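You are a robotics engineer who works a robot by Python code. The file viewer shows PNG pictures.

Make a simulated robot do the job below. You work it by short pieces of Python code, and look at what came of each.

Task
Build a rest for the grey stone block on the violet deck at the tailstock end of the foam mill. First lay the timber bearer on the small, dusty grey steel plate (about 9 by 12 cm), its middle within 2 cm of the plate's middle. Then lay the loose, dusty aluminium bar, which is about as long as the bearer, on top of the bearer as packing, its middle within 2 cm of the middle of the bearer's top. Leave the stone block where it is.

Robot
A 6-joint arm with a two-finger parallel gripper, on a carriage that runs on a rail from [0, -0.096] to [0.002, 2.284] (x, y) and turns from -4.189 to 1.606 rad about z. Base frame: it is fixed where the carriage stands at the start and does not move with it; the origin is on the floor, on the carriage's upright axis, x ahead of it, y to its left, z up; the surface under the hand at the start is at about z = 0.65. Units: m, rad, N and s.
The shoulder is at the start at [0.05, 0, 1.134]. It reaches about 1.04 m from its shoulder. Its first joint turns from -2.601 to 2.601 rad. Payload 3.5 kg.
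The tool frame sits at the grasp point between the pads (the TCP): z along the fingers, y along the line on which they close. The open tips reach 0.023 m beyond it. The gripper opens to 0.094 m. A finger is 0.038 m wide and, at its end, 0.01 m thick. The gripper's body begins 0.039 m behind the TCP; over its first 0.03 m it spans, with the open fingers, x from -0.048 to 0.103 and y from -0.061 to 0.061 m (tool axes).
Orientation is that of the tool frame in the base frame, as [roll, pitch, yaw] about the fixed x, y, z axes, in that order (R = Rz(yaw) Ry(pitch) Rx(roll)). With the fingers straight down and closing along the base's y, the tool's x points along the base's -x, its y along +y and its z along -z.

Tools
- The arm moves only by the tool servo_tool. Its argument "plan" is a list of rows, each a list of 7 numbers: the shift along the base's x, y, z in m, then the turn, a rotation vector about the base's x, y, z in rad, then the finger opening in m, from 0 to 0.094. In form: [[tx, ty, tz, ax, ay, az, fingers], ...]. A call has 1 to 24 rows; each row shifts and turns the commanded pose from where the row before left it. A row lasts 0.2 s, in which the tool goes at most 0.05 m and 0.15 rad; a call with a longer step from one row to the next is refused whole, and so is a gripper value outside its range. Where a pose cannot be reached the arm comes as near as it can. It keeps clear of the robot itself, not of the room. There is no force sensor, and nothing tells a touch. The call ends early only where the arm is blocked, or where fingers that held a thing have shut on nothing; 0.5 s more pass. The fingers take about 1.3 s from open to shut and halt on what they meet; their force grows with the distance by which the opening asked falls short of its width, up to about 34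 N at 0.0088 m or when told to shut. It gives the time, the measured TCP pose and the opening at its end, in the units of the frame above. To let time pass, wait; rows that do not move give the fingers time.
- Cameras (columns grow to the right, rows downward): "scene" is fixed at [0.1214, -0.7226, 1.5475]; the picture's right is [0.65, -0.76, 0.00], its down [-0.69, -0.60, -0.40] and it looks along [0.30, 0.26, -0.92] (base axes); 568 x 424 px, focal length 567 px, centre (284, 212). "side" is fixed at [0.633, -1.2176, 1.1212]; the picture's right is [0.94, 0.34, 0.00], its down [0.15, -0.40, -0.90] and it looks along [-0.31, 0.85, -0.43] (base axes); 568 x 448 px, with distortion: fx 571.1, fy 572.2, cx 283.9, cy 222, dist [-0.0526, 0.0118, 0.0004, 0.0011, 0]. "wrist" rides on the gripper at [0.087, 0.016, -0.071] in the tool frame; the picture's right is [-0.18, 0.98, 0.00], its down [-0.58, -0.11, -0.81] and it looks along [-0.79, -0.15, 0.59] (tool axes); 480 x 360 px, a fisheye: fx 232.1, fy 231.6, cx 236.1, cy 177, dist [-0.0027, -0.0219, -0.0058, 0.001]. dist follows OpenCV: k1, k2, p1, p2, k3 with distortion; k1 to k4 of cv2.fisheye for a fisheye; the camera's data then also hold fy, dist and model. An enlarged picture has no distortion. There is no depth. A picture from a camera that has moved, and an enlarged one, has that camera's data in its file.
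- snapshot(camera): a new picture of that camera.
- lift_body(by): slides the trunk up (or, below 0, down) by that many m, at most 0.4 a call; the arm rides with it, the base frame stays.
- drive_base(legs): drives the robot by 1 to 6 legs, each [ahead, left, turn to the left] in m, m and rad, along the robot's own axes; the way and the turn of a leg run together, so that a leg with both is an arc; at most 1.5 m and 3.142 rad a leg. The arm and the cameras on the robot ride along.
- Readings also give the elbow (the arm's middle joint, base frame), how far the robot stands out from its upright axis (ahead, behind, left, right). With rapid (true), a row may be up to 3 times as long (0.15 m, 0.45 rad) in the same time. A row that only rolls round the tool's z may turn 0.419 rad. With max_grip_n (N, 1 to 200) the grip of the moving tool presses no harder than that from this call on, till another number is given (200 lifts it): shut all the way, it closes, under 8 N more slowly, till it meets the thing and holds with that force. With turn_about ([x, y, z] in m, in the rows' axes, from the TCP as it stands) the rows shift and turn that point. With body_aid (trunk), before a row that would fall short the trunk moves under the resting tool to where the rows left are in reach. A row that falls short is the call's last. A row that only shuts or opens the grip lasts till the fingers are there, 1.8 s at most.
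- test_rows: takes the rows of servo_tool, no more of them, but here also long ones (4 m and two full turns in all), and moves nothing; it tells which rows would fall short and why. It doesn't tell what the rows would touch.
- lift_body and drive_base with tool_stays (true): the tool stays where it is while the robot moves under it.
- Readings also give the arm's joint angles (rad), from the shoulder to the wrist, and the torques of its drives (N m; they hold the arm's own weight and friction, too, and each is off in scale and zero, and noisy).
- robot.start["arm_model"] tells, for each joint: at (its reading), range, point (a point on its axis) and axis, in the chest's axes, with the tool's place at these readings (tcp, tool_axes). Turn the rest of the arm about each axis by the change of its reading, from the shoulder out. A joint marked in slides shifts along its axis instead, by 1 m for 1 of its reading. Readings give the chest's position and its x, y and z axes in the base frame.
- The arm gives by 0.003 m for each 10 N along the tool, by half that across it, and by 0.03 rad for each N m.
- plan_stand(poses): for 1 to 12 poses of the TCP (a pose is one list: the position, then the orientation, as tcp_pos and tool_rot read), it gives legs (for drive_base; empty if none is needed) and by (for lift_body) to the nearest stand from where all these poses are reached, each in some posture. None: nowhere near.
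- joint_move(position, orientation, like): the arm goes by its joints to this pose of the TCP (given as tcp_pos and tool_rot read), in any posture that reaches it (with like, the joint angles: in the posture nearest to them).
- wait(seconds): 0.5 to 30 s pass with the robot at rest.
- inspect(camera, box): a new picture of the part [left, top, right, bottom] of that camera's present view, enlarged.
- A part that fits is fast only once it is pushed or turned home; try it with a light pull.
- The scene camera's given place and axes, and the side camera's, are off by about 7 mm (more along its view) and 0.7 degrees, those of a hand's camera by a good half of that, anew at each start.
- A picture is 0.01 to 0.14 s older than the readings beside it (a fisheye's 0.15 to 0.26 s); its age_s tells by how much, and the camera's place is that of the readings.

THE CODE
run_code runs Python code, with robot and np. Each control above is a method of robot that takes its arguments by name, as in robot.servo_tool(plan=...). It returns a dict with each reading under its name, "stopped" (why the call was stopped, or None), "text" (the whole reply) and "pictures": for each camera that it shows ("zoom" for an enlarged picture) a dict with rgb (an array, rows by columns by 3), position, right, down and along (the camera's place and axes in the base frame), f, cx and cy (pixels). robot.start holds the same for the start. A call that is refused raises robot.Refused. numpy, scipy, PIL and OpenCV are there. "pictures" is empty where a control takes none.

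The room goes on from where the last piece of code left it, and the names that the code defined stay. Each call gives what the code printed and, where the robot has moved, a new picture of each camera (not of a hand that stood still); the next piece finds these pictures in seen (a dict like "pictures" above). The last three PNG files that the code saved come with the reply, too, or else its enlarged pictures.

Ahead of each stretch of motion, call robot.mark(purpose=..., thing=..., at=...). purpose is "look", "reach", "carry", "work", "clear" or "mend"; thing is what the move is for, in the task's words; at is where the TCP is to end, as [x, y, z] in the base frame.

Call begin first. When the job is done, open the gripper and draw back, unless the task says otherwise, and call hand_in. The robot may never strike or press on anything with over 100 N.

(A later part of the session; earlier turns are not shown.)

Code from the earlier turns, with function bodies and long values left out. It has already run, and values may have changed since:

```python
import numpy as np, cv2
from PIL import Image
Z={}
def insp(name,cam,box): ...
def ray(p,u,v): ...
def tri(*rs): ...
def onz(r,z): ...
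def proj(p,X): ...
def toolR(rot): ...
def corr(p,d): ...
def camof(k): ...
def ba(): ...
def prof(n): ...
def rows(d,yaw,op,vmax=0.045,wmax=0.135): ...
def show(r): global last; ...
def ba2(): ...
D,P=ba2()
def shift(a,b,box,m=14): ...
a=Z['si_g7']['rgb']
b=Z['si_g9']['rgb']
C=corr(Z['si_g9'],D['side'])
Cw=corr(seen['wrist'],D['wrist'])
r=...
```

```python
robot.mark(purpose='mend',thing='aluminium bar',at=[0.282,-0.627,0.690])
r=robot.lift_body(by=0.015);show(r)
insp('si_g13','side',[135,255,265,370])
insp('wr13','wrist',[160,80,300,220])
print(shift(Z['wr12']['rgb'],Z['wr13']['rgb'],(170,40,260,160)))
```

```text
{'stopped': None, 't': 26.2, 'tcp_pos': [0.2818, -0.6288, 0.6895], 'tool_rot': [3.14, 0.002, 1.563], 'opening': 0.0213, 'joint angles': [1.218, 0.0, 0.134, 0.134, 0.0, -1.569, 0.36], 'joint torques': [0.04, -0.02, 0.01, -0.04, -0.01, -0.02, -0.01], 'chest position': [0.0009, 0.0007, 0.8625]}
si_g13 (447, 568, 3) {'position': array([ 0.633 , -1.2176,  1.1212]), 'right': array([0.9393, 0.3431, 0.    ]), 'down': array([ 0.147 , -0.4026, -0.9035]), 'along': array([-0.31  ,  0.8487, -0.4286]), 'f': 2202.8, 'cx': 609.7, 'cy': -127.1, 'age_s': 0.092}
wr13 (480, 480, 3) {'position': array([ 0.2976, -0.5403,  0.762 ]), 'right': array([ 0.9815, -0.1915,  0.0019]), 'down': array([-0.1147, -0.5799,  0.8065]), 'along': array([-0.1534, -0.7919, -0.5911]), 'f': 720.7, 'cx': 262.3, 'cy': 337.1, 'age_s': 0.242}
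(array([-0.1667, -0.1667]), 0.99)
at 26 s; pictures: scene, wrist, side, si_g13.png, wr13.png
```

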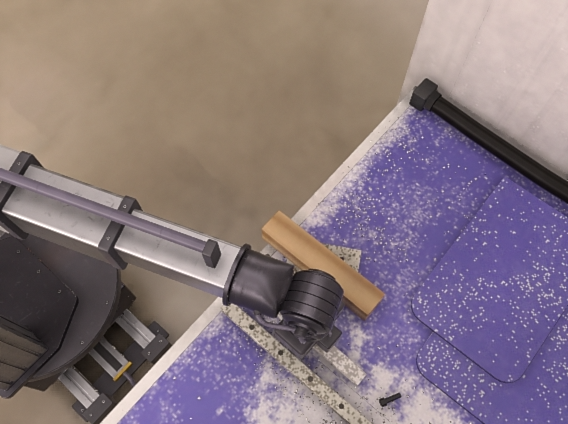

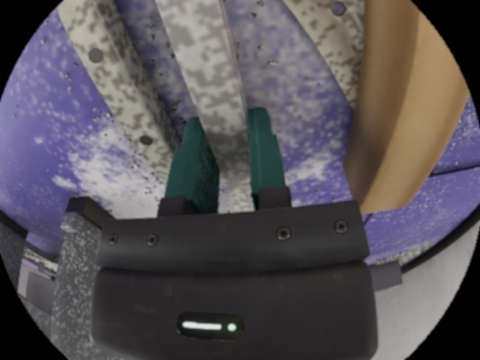

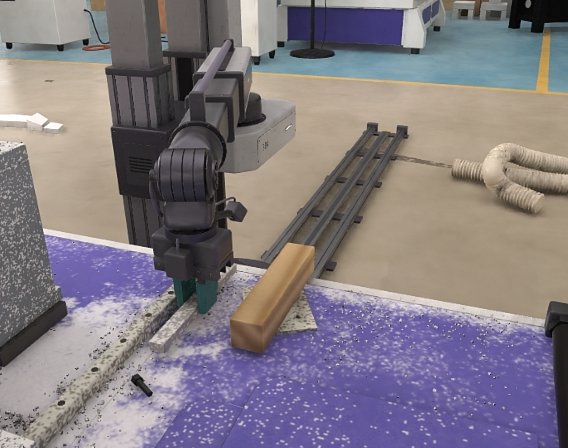

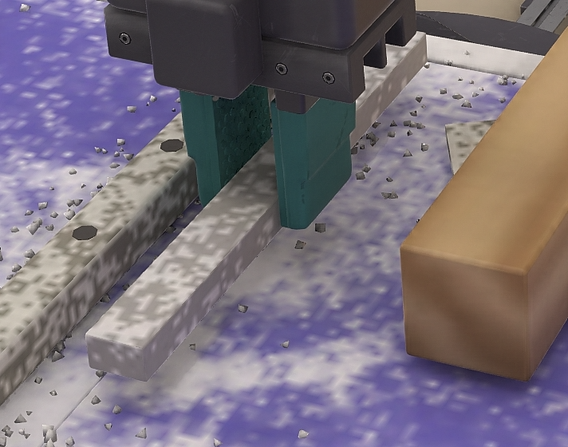

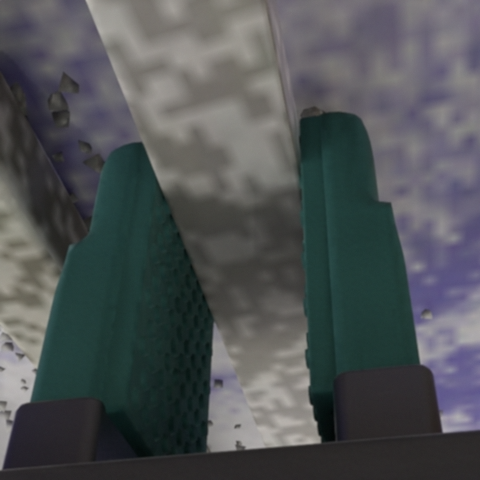

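```python
robot.mark(purpose='carry',thing='aluminium bar',at=[0.380,-0.574,0.723])
r=robot.lift_body(by=0.053);show(r)
insp('wr14','wrist',[160,80,300,220])
s,q=shift(Z['wr12']['rgb'],Z['wr14']['rgb'],(170,40,260,160));print(s,q)
if r['stopped'] is None and r['opening']>0.019 and q>0.85 and np.abs(s).max()<4:
    pl=rows([0.0983,0.0536,0],0.014,0.0,vmax=0.024)
    tr=robot.test_rows(plan=pl)['text'];print(len(pl),tr)
    if tr.startswith('every'):
        r=robot.servo_tool(plan=pl);show(r)
        insp('si_g8','side',[195,215,355,365])
        insp('sc_g8','scene',[245,200,405,330])
        insp('wr15','wrist',[160,80,300,220])
        print(shift(Z['wr12']['rgb'],Z['wr15']['rgb'],(170,40,260,160)))
```

```text
{'stopped': None, 't': 27.4, 'tcp_pos': [0.2808, -0.628, 0.7431], 'tool_rot': [3.14, 0.002, 1.563], 'opening': 0.0213, 'joint angles': [1.216, 0.0, 0.134, 0.134, 0.002, -1.569, 0.36], 'joint torques': [-0.08, -0.05, -0.01, -0.19, 0.01, -0.03, -0.02], 'chest position': [-0.0005, 0.0003, 0.9148]}
wr14 (480, 480, 3) {'position': array([ 0.2982, -0.5427,  0.8152]), 'right': array([ 0.9817, -0.1902,  0.0037]), 'down': array([-0.1153, -0.5794,  0.8069]), 'along': array([-0.1514, -0.7926, -0.5906]), 'f': 720.7, 'cx': 262.3, 'cy': 337.1, 'age_s': 0.231}
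[-0.5  0. ] 0.99
8 every row is in reach
{'stopped': None, 't': 29.6, 'tcp_pos': [0.3802, -0.5739, 0.7436], 'tool_rot': [3.141, 0.002, 1.573], 'opening': 0.0213, 'joint angles': [1.049, 0.0, 0.131, 0.131, 0.0, -1.569, 0.518], 'joint torques': [0.44, -0.06, 0.07, 0.11, 0.03, -0.09, -0.04], 'chest position': [-0.0004, 0.0003, 0.9148]}
si_g8 (447, 568, 3) {'position': array([ 0.633 , -1.2176,  1.1212]), 'right': array([0.9393, 0.3431, 0.    ]), 'down': array([ 0.147 , -0.4026, -0.9035]), 'along': array([-0.31  ,  0.8487, -0.4286]), 'f': 1697.2, 'cx': 310.7, 'cy': 20.6, 'age_s': 0.099}
sc_g8 (424, 568, 3) {'position': array([ 0.1214, -0.7226,  1.5475]), 'right': array([ 0.653 , -0.7574,  0.    ]), 'down': array([-0.6943, -0.5986, -0.3995]), 'along': array([ 0.3025,  0.2609, -0.9167]), 'f': 1848.7, 'cx': 150.3, 'cy': 39.1, 'age_s': 0.105}
wr15 (480, 480, 3) {'position': array([ 0.394 , -0.4881,  0.8154]), 'right': array([ 0.9832, -0.1824,  0.0005]), 'down': array([-0.1082, -0.5808,  0.8068]), 'along': array([-0.1468, -0.7934, -0.5908]), 'f': 720.7, 'cx': 262.3, 'cy': 337.1, 'age_s': 0.249}
(array([-0.5   , -0.1667]), 0.98)
at 30 s; pictures: scene, wrist, side, si_g8.png, sc_g8.png, wr15.png
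```

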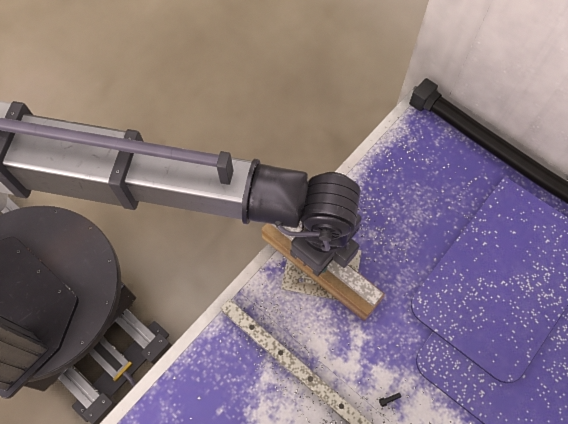

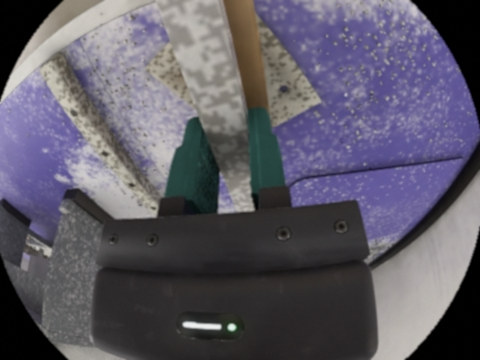

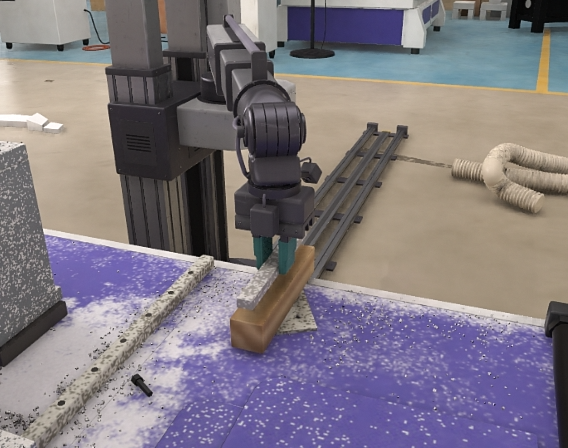

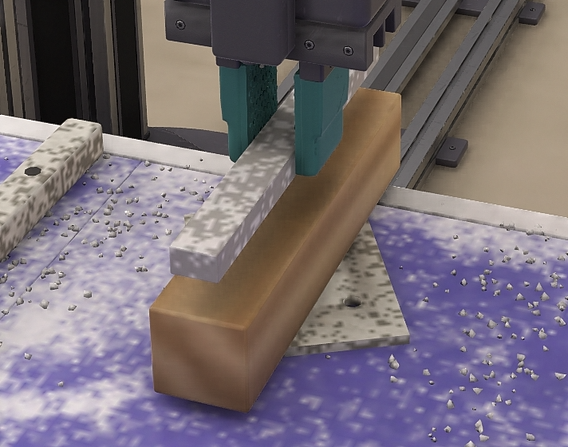

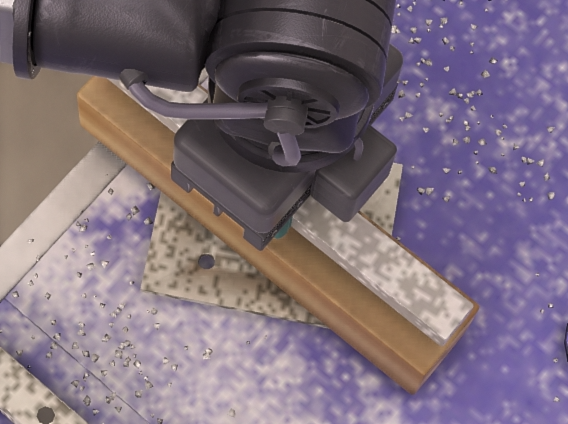

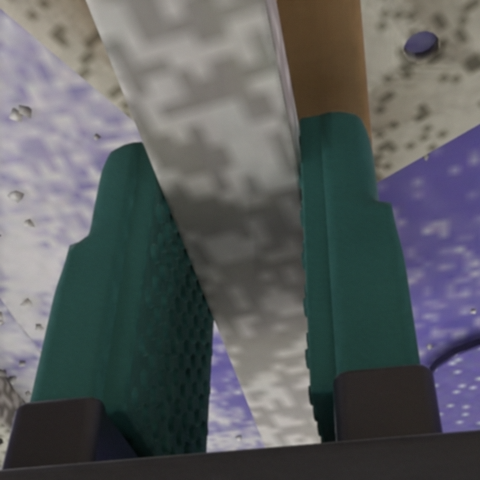

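```python
C1=corr(Z['sc_g8'],D['scene']);C2=corr(Z['si_g8'],D['side'])
for n,a,b in [('bar R',(474,303),(215,256)),('bar L',(446,339),(169,247)),('bearer R',(479,307),(246,327)),('bearer L',(426,376),(149,308))]:
    x,e=tri(ray(C1,*a),ray(C2,*b));print(n,x,np.round(e,4),proj(C2,x-[0,0,0.013 if n.startswith('bar') else 0.044]))
```

```text
bar R [ 0.3882 -0.6816  0.7303] [0.0005 0.0005] [[217.0876 281.9067]]
bar L [ 0.367  -0.6817  0.7299] [0.0001 0.0001] [[170.131  273.2782]]
bearer R [ 0.4001 -0.6822  0.6975] [0.0008 0.0008] [[246.9261 412.0898]]
bearer L [ 0.3566 -0.6835  0.6979] [0.0005 0.0005] [[153.1047 391.8666]]
at 30 s; pictures: none, as the robot has not moved
```

```python
robot.mark(purpose='carry',thing='aluminium bar',at=[0.380,-0.574,0.723])
r=robot.lift_body(by=-0.0198);show(r)
insp('si_g16','side',[215,255,325,360])
```

```text
{'stopped': None, 't': 30.4, 'tcp_pos': [0.3796, -0.5739, 0.724], 'tool_rot': [3.139, 0.002, 1.573], 'opening': 0.0214, 'joint angles': [1.051, 0.0, 0.131, 0.131, 0.0, -1.569, 0.518], 'joint torques': [0.14, -0.07, -2.11, -2.17, 0.05, -0.28, -0.03], 'chest position': [-0.0, 0.0017, 0.8958]}
si_g16 (447, 568, 3) {'position': array([ 0.633 , -1.2176,  1.1212]), 'right': array([0.9393, 0.3431, 0.    ]), 'down': array([ 0.147 , -0.4026, -0.9035]), 'along': array([-0.31  ,  0.8487, -0.4286]), 'f': 2421.9, 'cx': 343.3, 'cy': -139.7, 'age_s': 0.091}
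at 30 s; pictures: scene, wrist, side, si_g16.png
```

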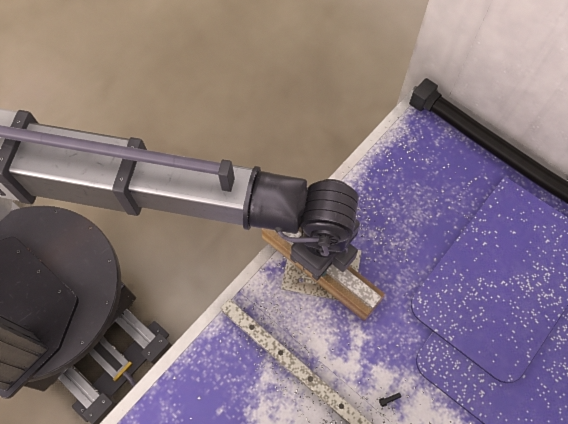

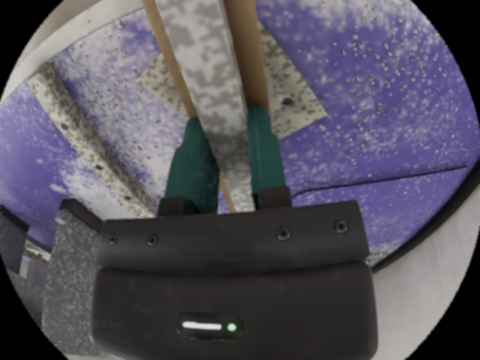

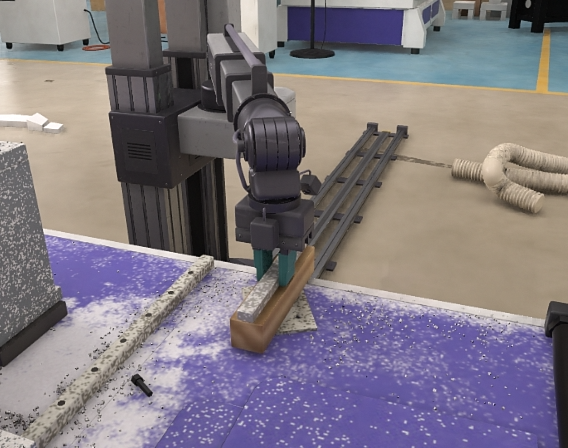

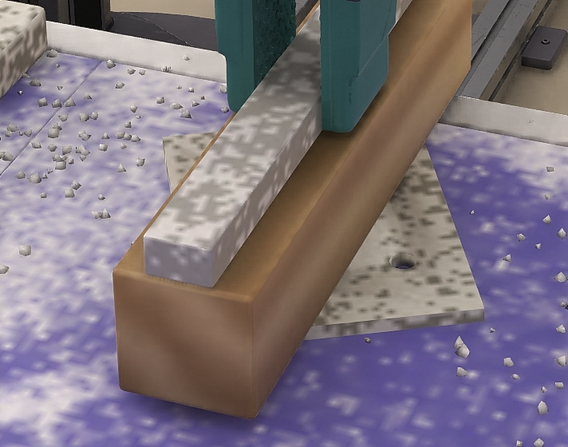

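```python
robot.mark(purpose='clear',thing='aluminium bar',at=[0.380,-0.574,0.904])
r=robot.servo_tool(plan=[[0,0,0,0,0,0,0.06]]);show(r)
if r['opening']>0.05:
    r=robot.lift_body(by=0.18);show(r)
    insp('si_end','side',[195,215,355,365])
    insp('sc_end','scene',[245,200,405,330])
    insp('wr_end','wrist',[140,0,310,150])
```

```text
{'stopped': None, 't': 31.4, 'tcp_pos': [0.3796, -0.574, 0.7224], 'tool_rot': [3.139, 0.002, 1.578], 'opening': 0.0603, 'joint angles': [1.051, 0.0, 0.131, 0.131, 0.002, -1.569, 0.515], 'joint torques': [-0.16, -0.03, -0.05, -0.16, 0.0, 0.04, -0.05], 'chest position': [-0.0004, 0.0005, 0.8953]}
{'stopped': None, 't': 33.8, 'tcp_pos': [0.3797, -0.5734, 0.9042], 'tool_rot': [3.139, 0.002, 1.578], 'opening': 0.0603, 'joint angles': [1.051, 0.0, 0.131, 0.131, 0.002, -1.569, 0.515], 'joint torques': [0.02, -0.04, 0.05, -0.24, 0.0, 0.0, -0.01], 'chest position': [0.0011, 0.0003, 1.0768]}
si_end (447, 568, 3) {'position': array([ 0.633 , -1.2176,  1.1212]), 'right': array([0.9393, 0.3431, 0.    ]), 'down': array([ 0.147 , -0.4026, -0.9035]), 'along': array([-0.31  ,  0.8487, -0.4286]), 'f': 1697.2, 'cx': 310.7, 'cy': 20.6, 'age_s': 0.091}
sc_end (424, 568, 3) {'position': array([ 0.1214, -0.7226,  1.5475]), 'right': array([ 0.653 , -0.7574,  0.    ]), 'down': array([-0.6943, -0.5986, -0.3995]), 'along': array([ 0.3025,  0.2609, -0.9167]), 'f': 1848.7, 'cx': 150.3, 'cy': 39.1, 'age_s': 0.098}
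wr_end (480, 480, 3) {'position': array([ 0.3943, -0.4882,  0.9757]), 'right': array([ 0.9839, -0.1785,  0.0025]), 'down': array([-0.1075, -0.5808,  0.8069]), 'along': array([-0.1426, -0.7942, -0.5907]), 'f': 474.5, 'cx': 276.0, 'cy': 522.5, 'age_s': 0.242}
at 34 s; pictures: scene, wrist, side, si_end.png, sc_end.png, wr_end.png
```

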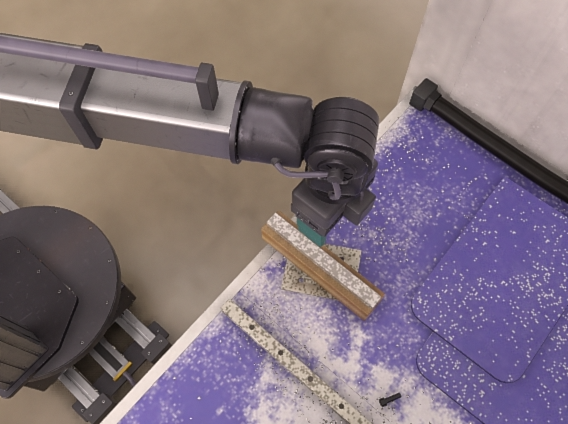

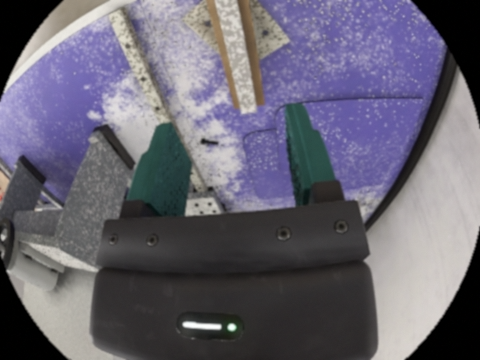

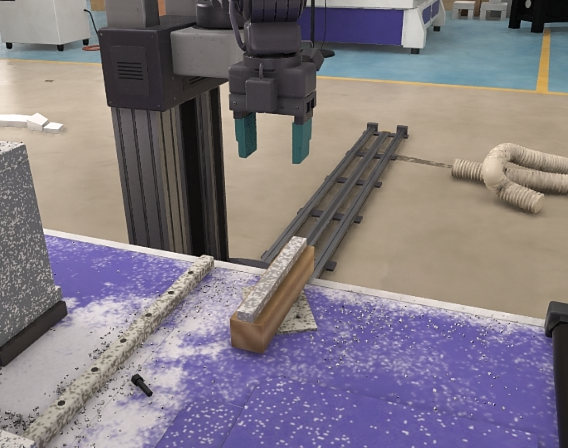

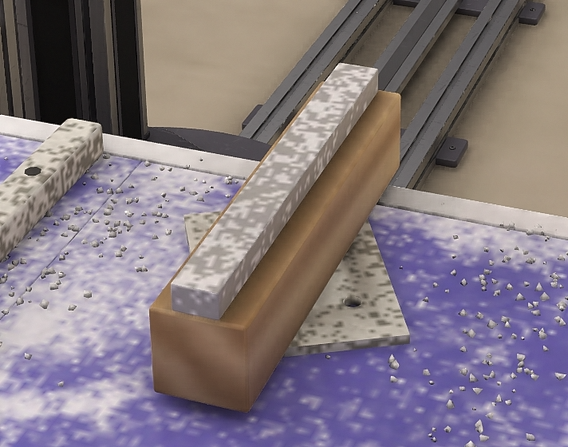

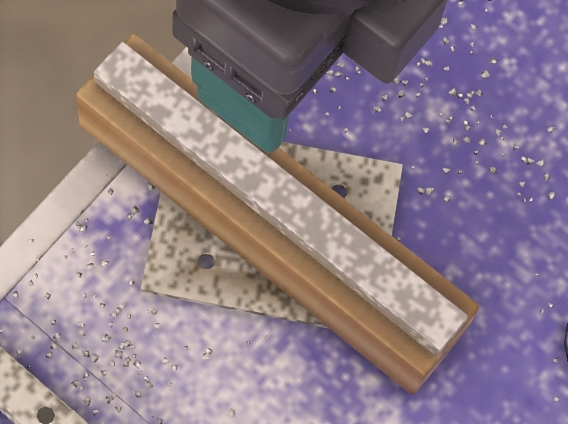

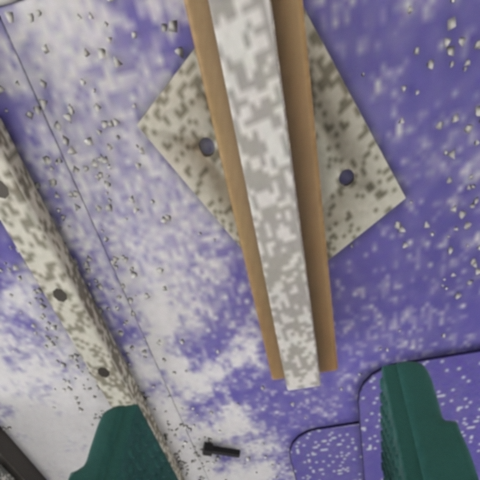

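```python
C1=corr(Z['sc_end'],D['scene']);C2=corr(Z['si_end'],D['side'])
def mid(l): return np.mean([tri(ray(C1,*a),ray(C2,*b))[0] for a,b in l],0)
mp=mid([((403,164),(410,338)),((141,289),(184,214))])
mb=mid([((134,34),(400,93)),((426,376),(149,308))])
ma=mid([((122,42),(378,68)),((94,72),(339,63)),((468,316),(218,294)),((440,351),(171,284))])
print(mp,mb,ma,np.linalg.norm((mb-mp)[:2]),np.linalg.norm((ma-mb)[:2]))
print('stone',shift(robot.start['pictures']['side']['rgb'],seen['side']['rgb'],(6,160,36,300),m=5))
```

```text
[ 0.38   -0.5754  0.6517] [ 0.3781 -0.5737  0.6975] [ 0.3773 -0.5741  0.711 ] 0.0025245880133986784 0.0008514942616079375
stone (array([0., 0.]), 0.99)
at 34 s; pictures: none, as the robot has not moved
```

Request:
hand_in()

```text
Handed in.
```

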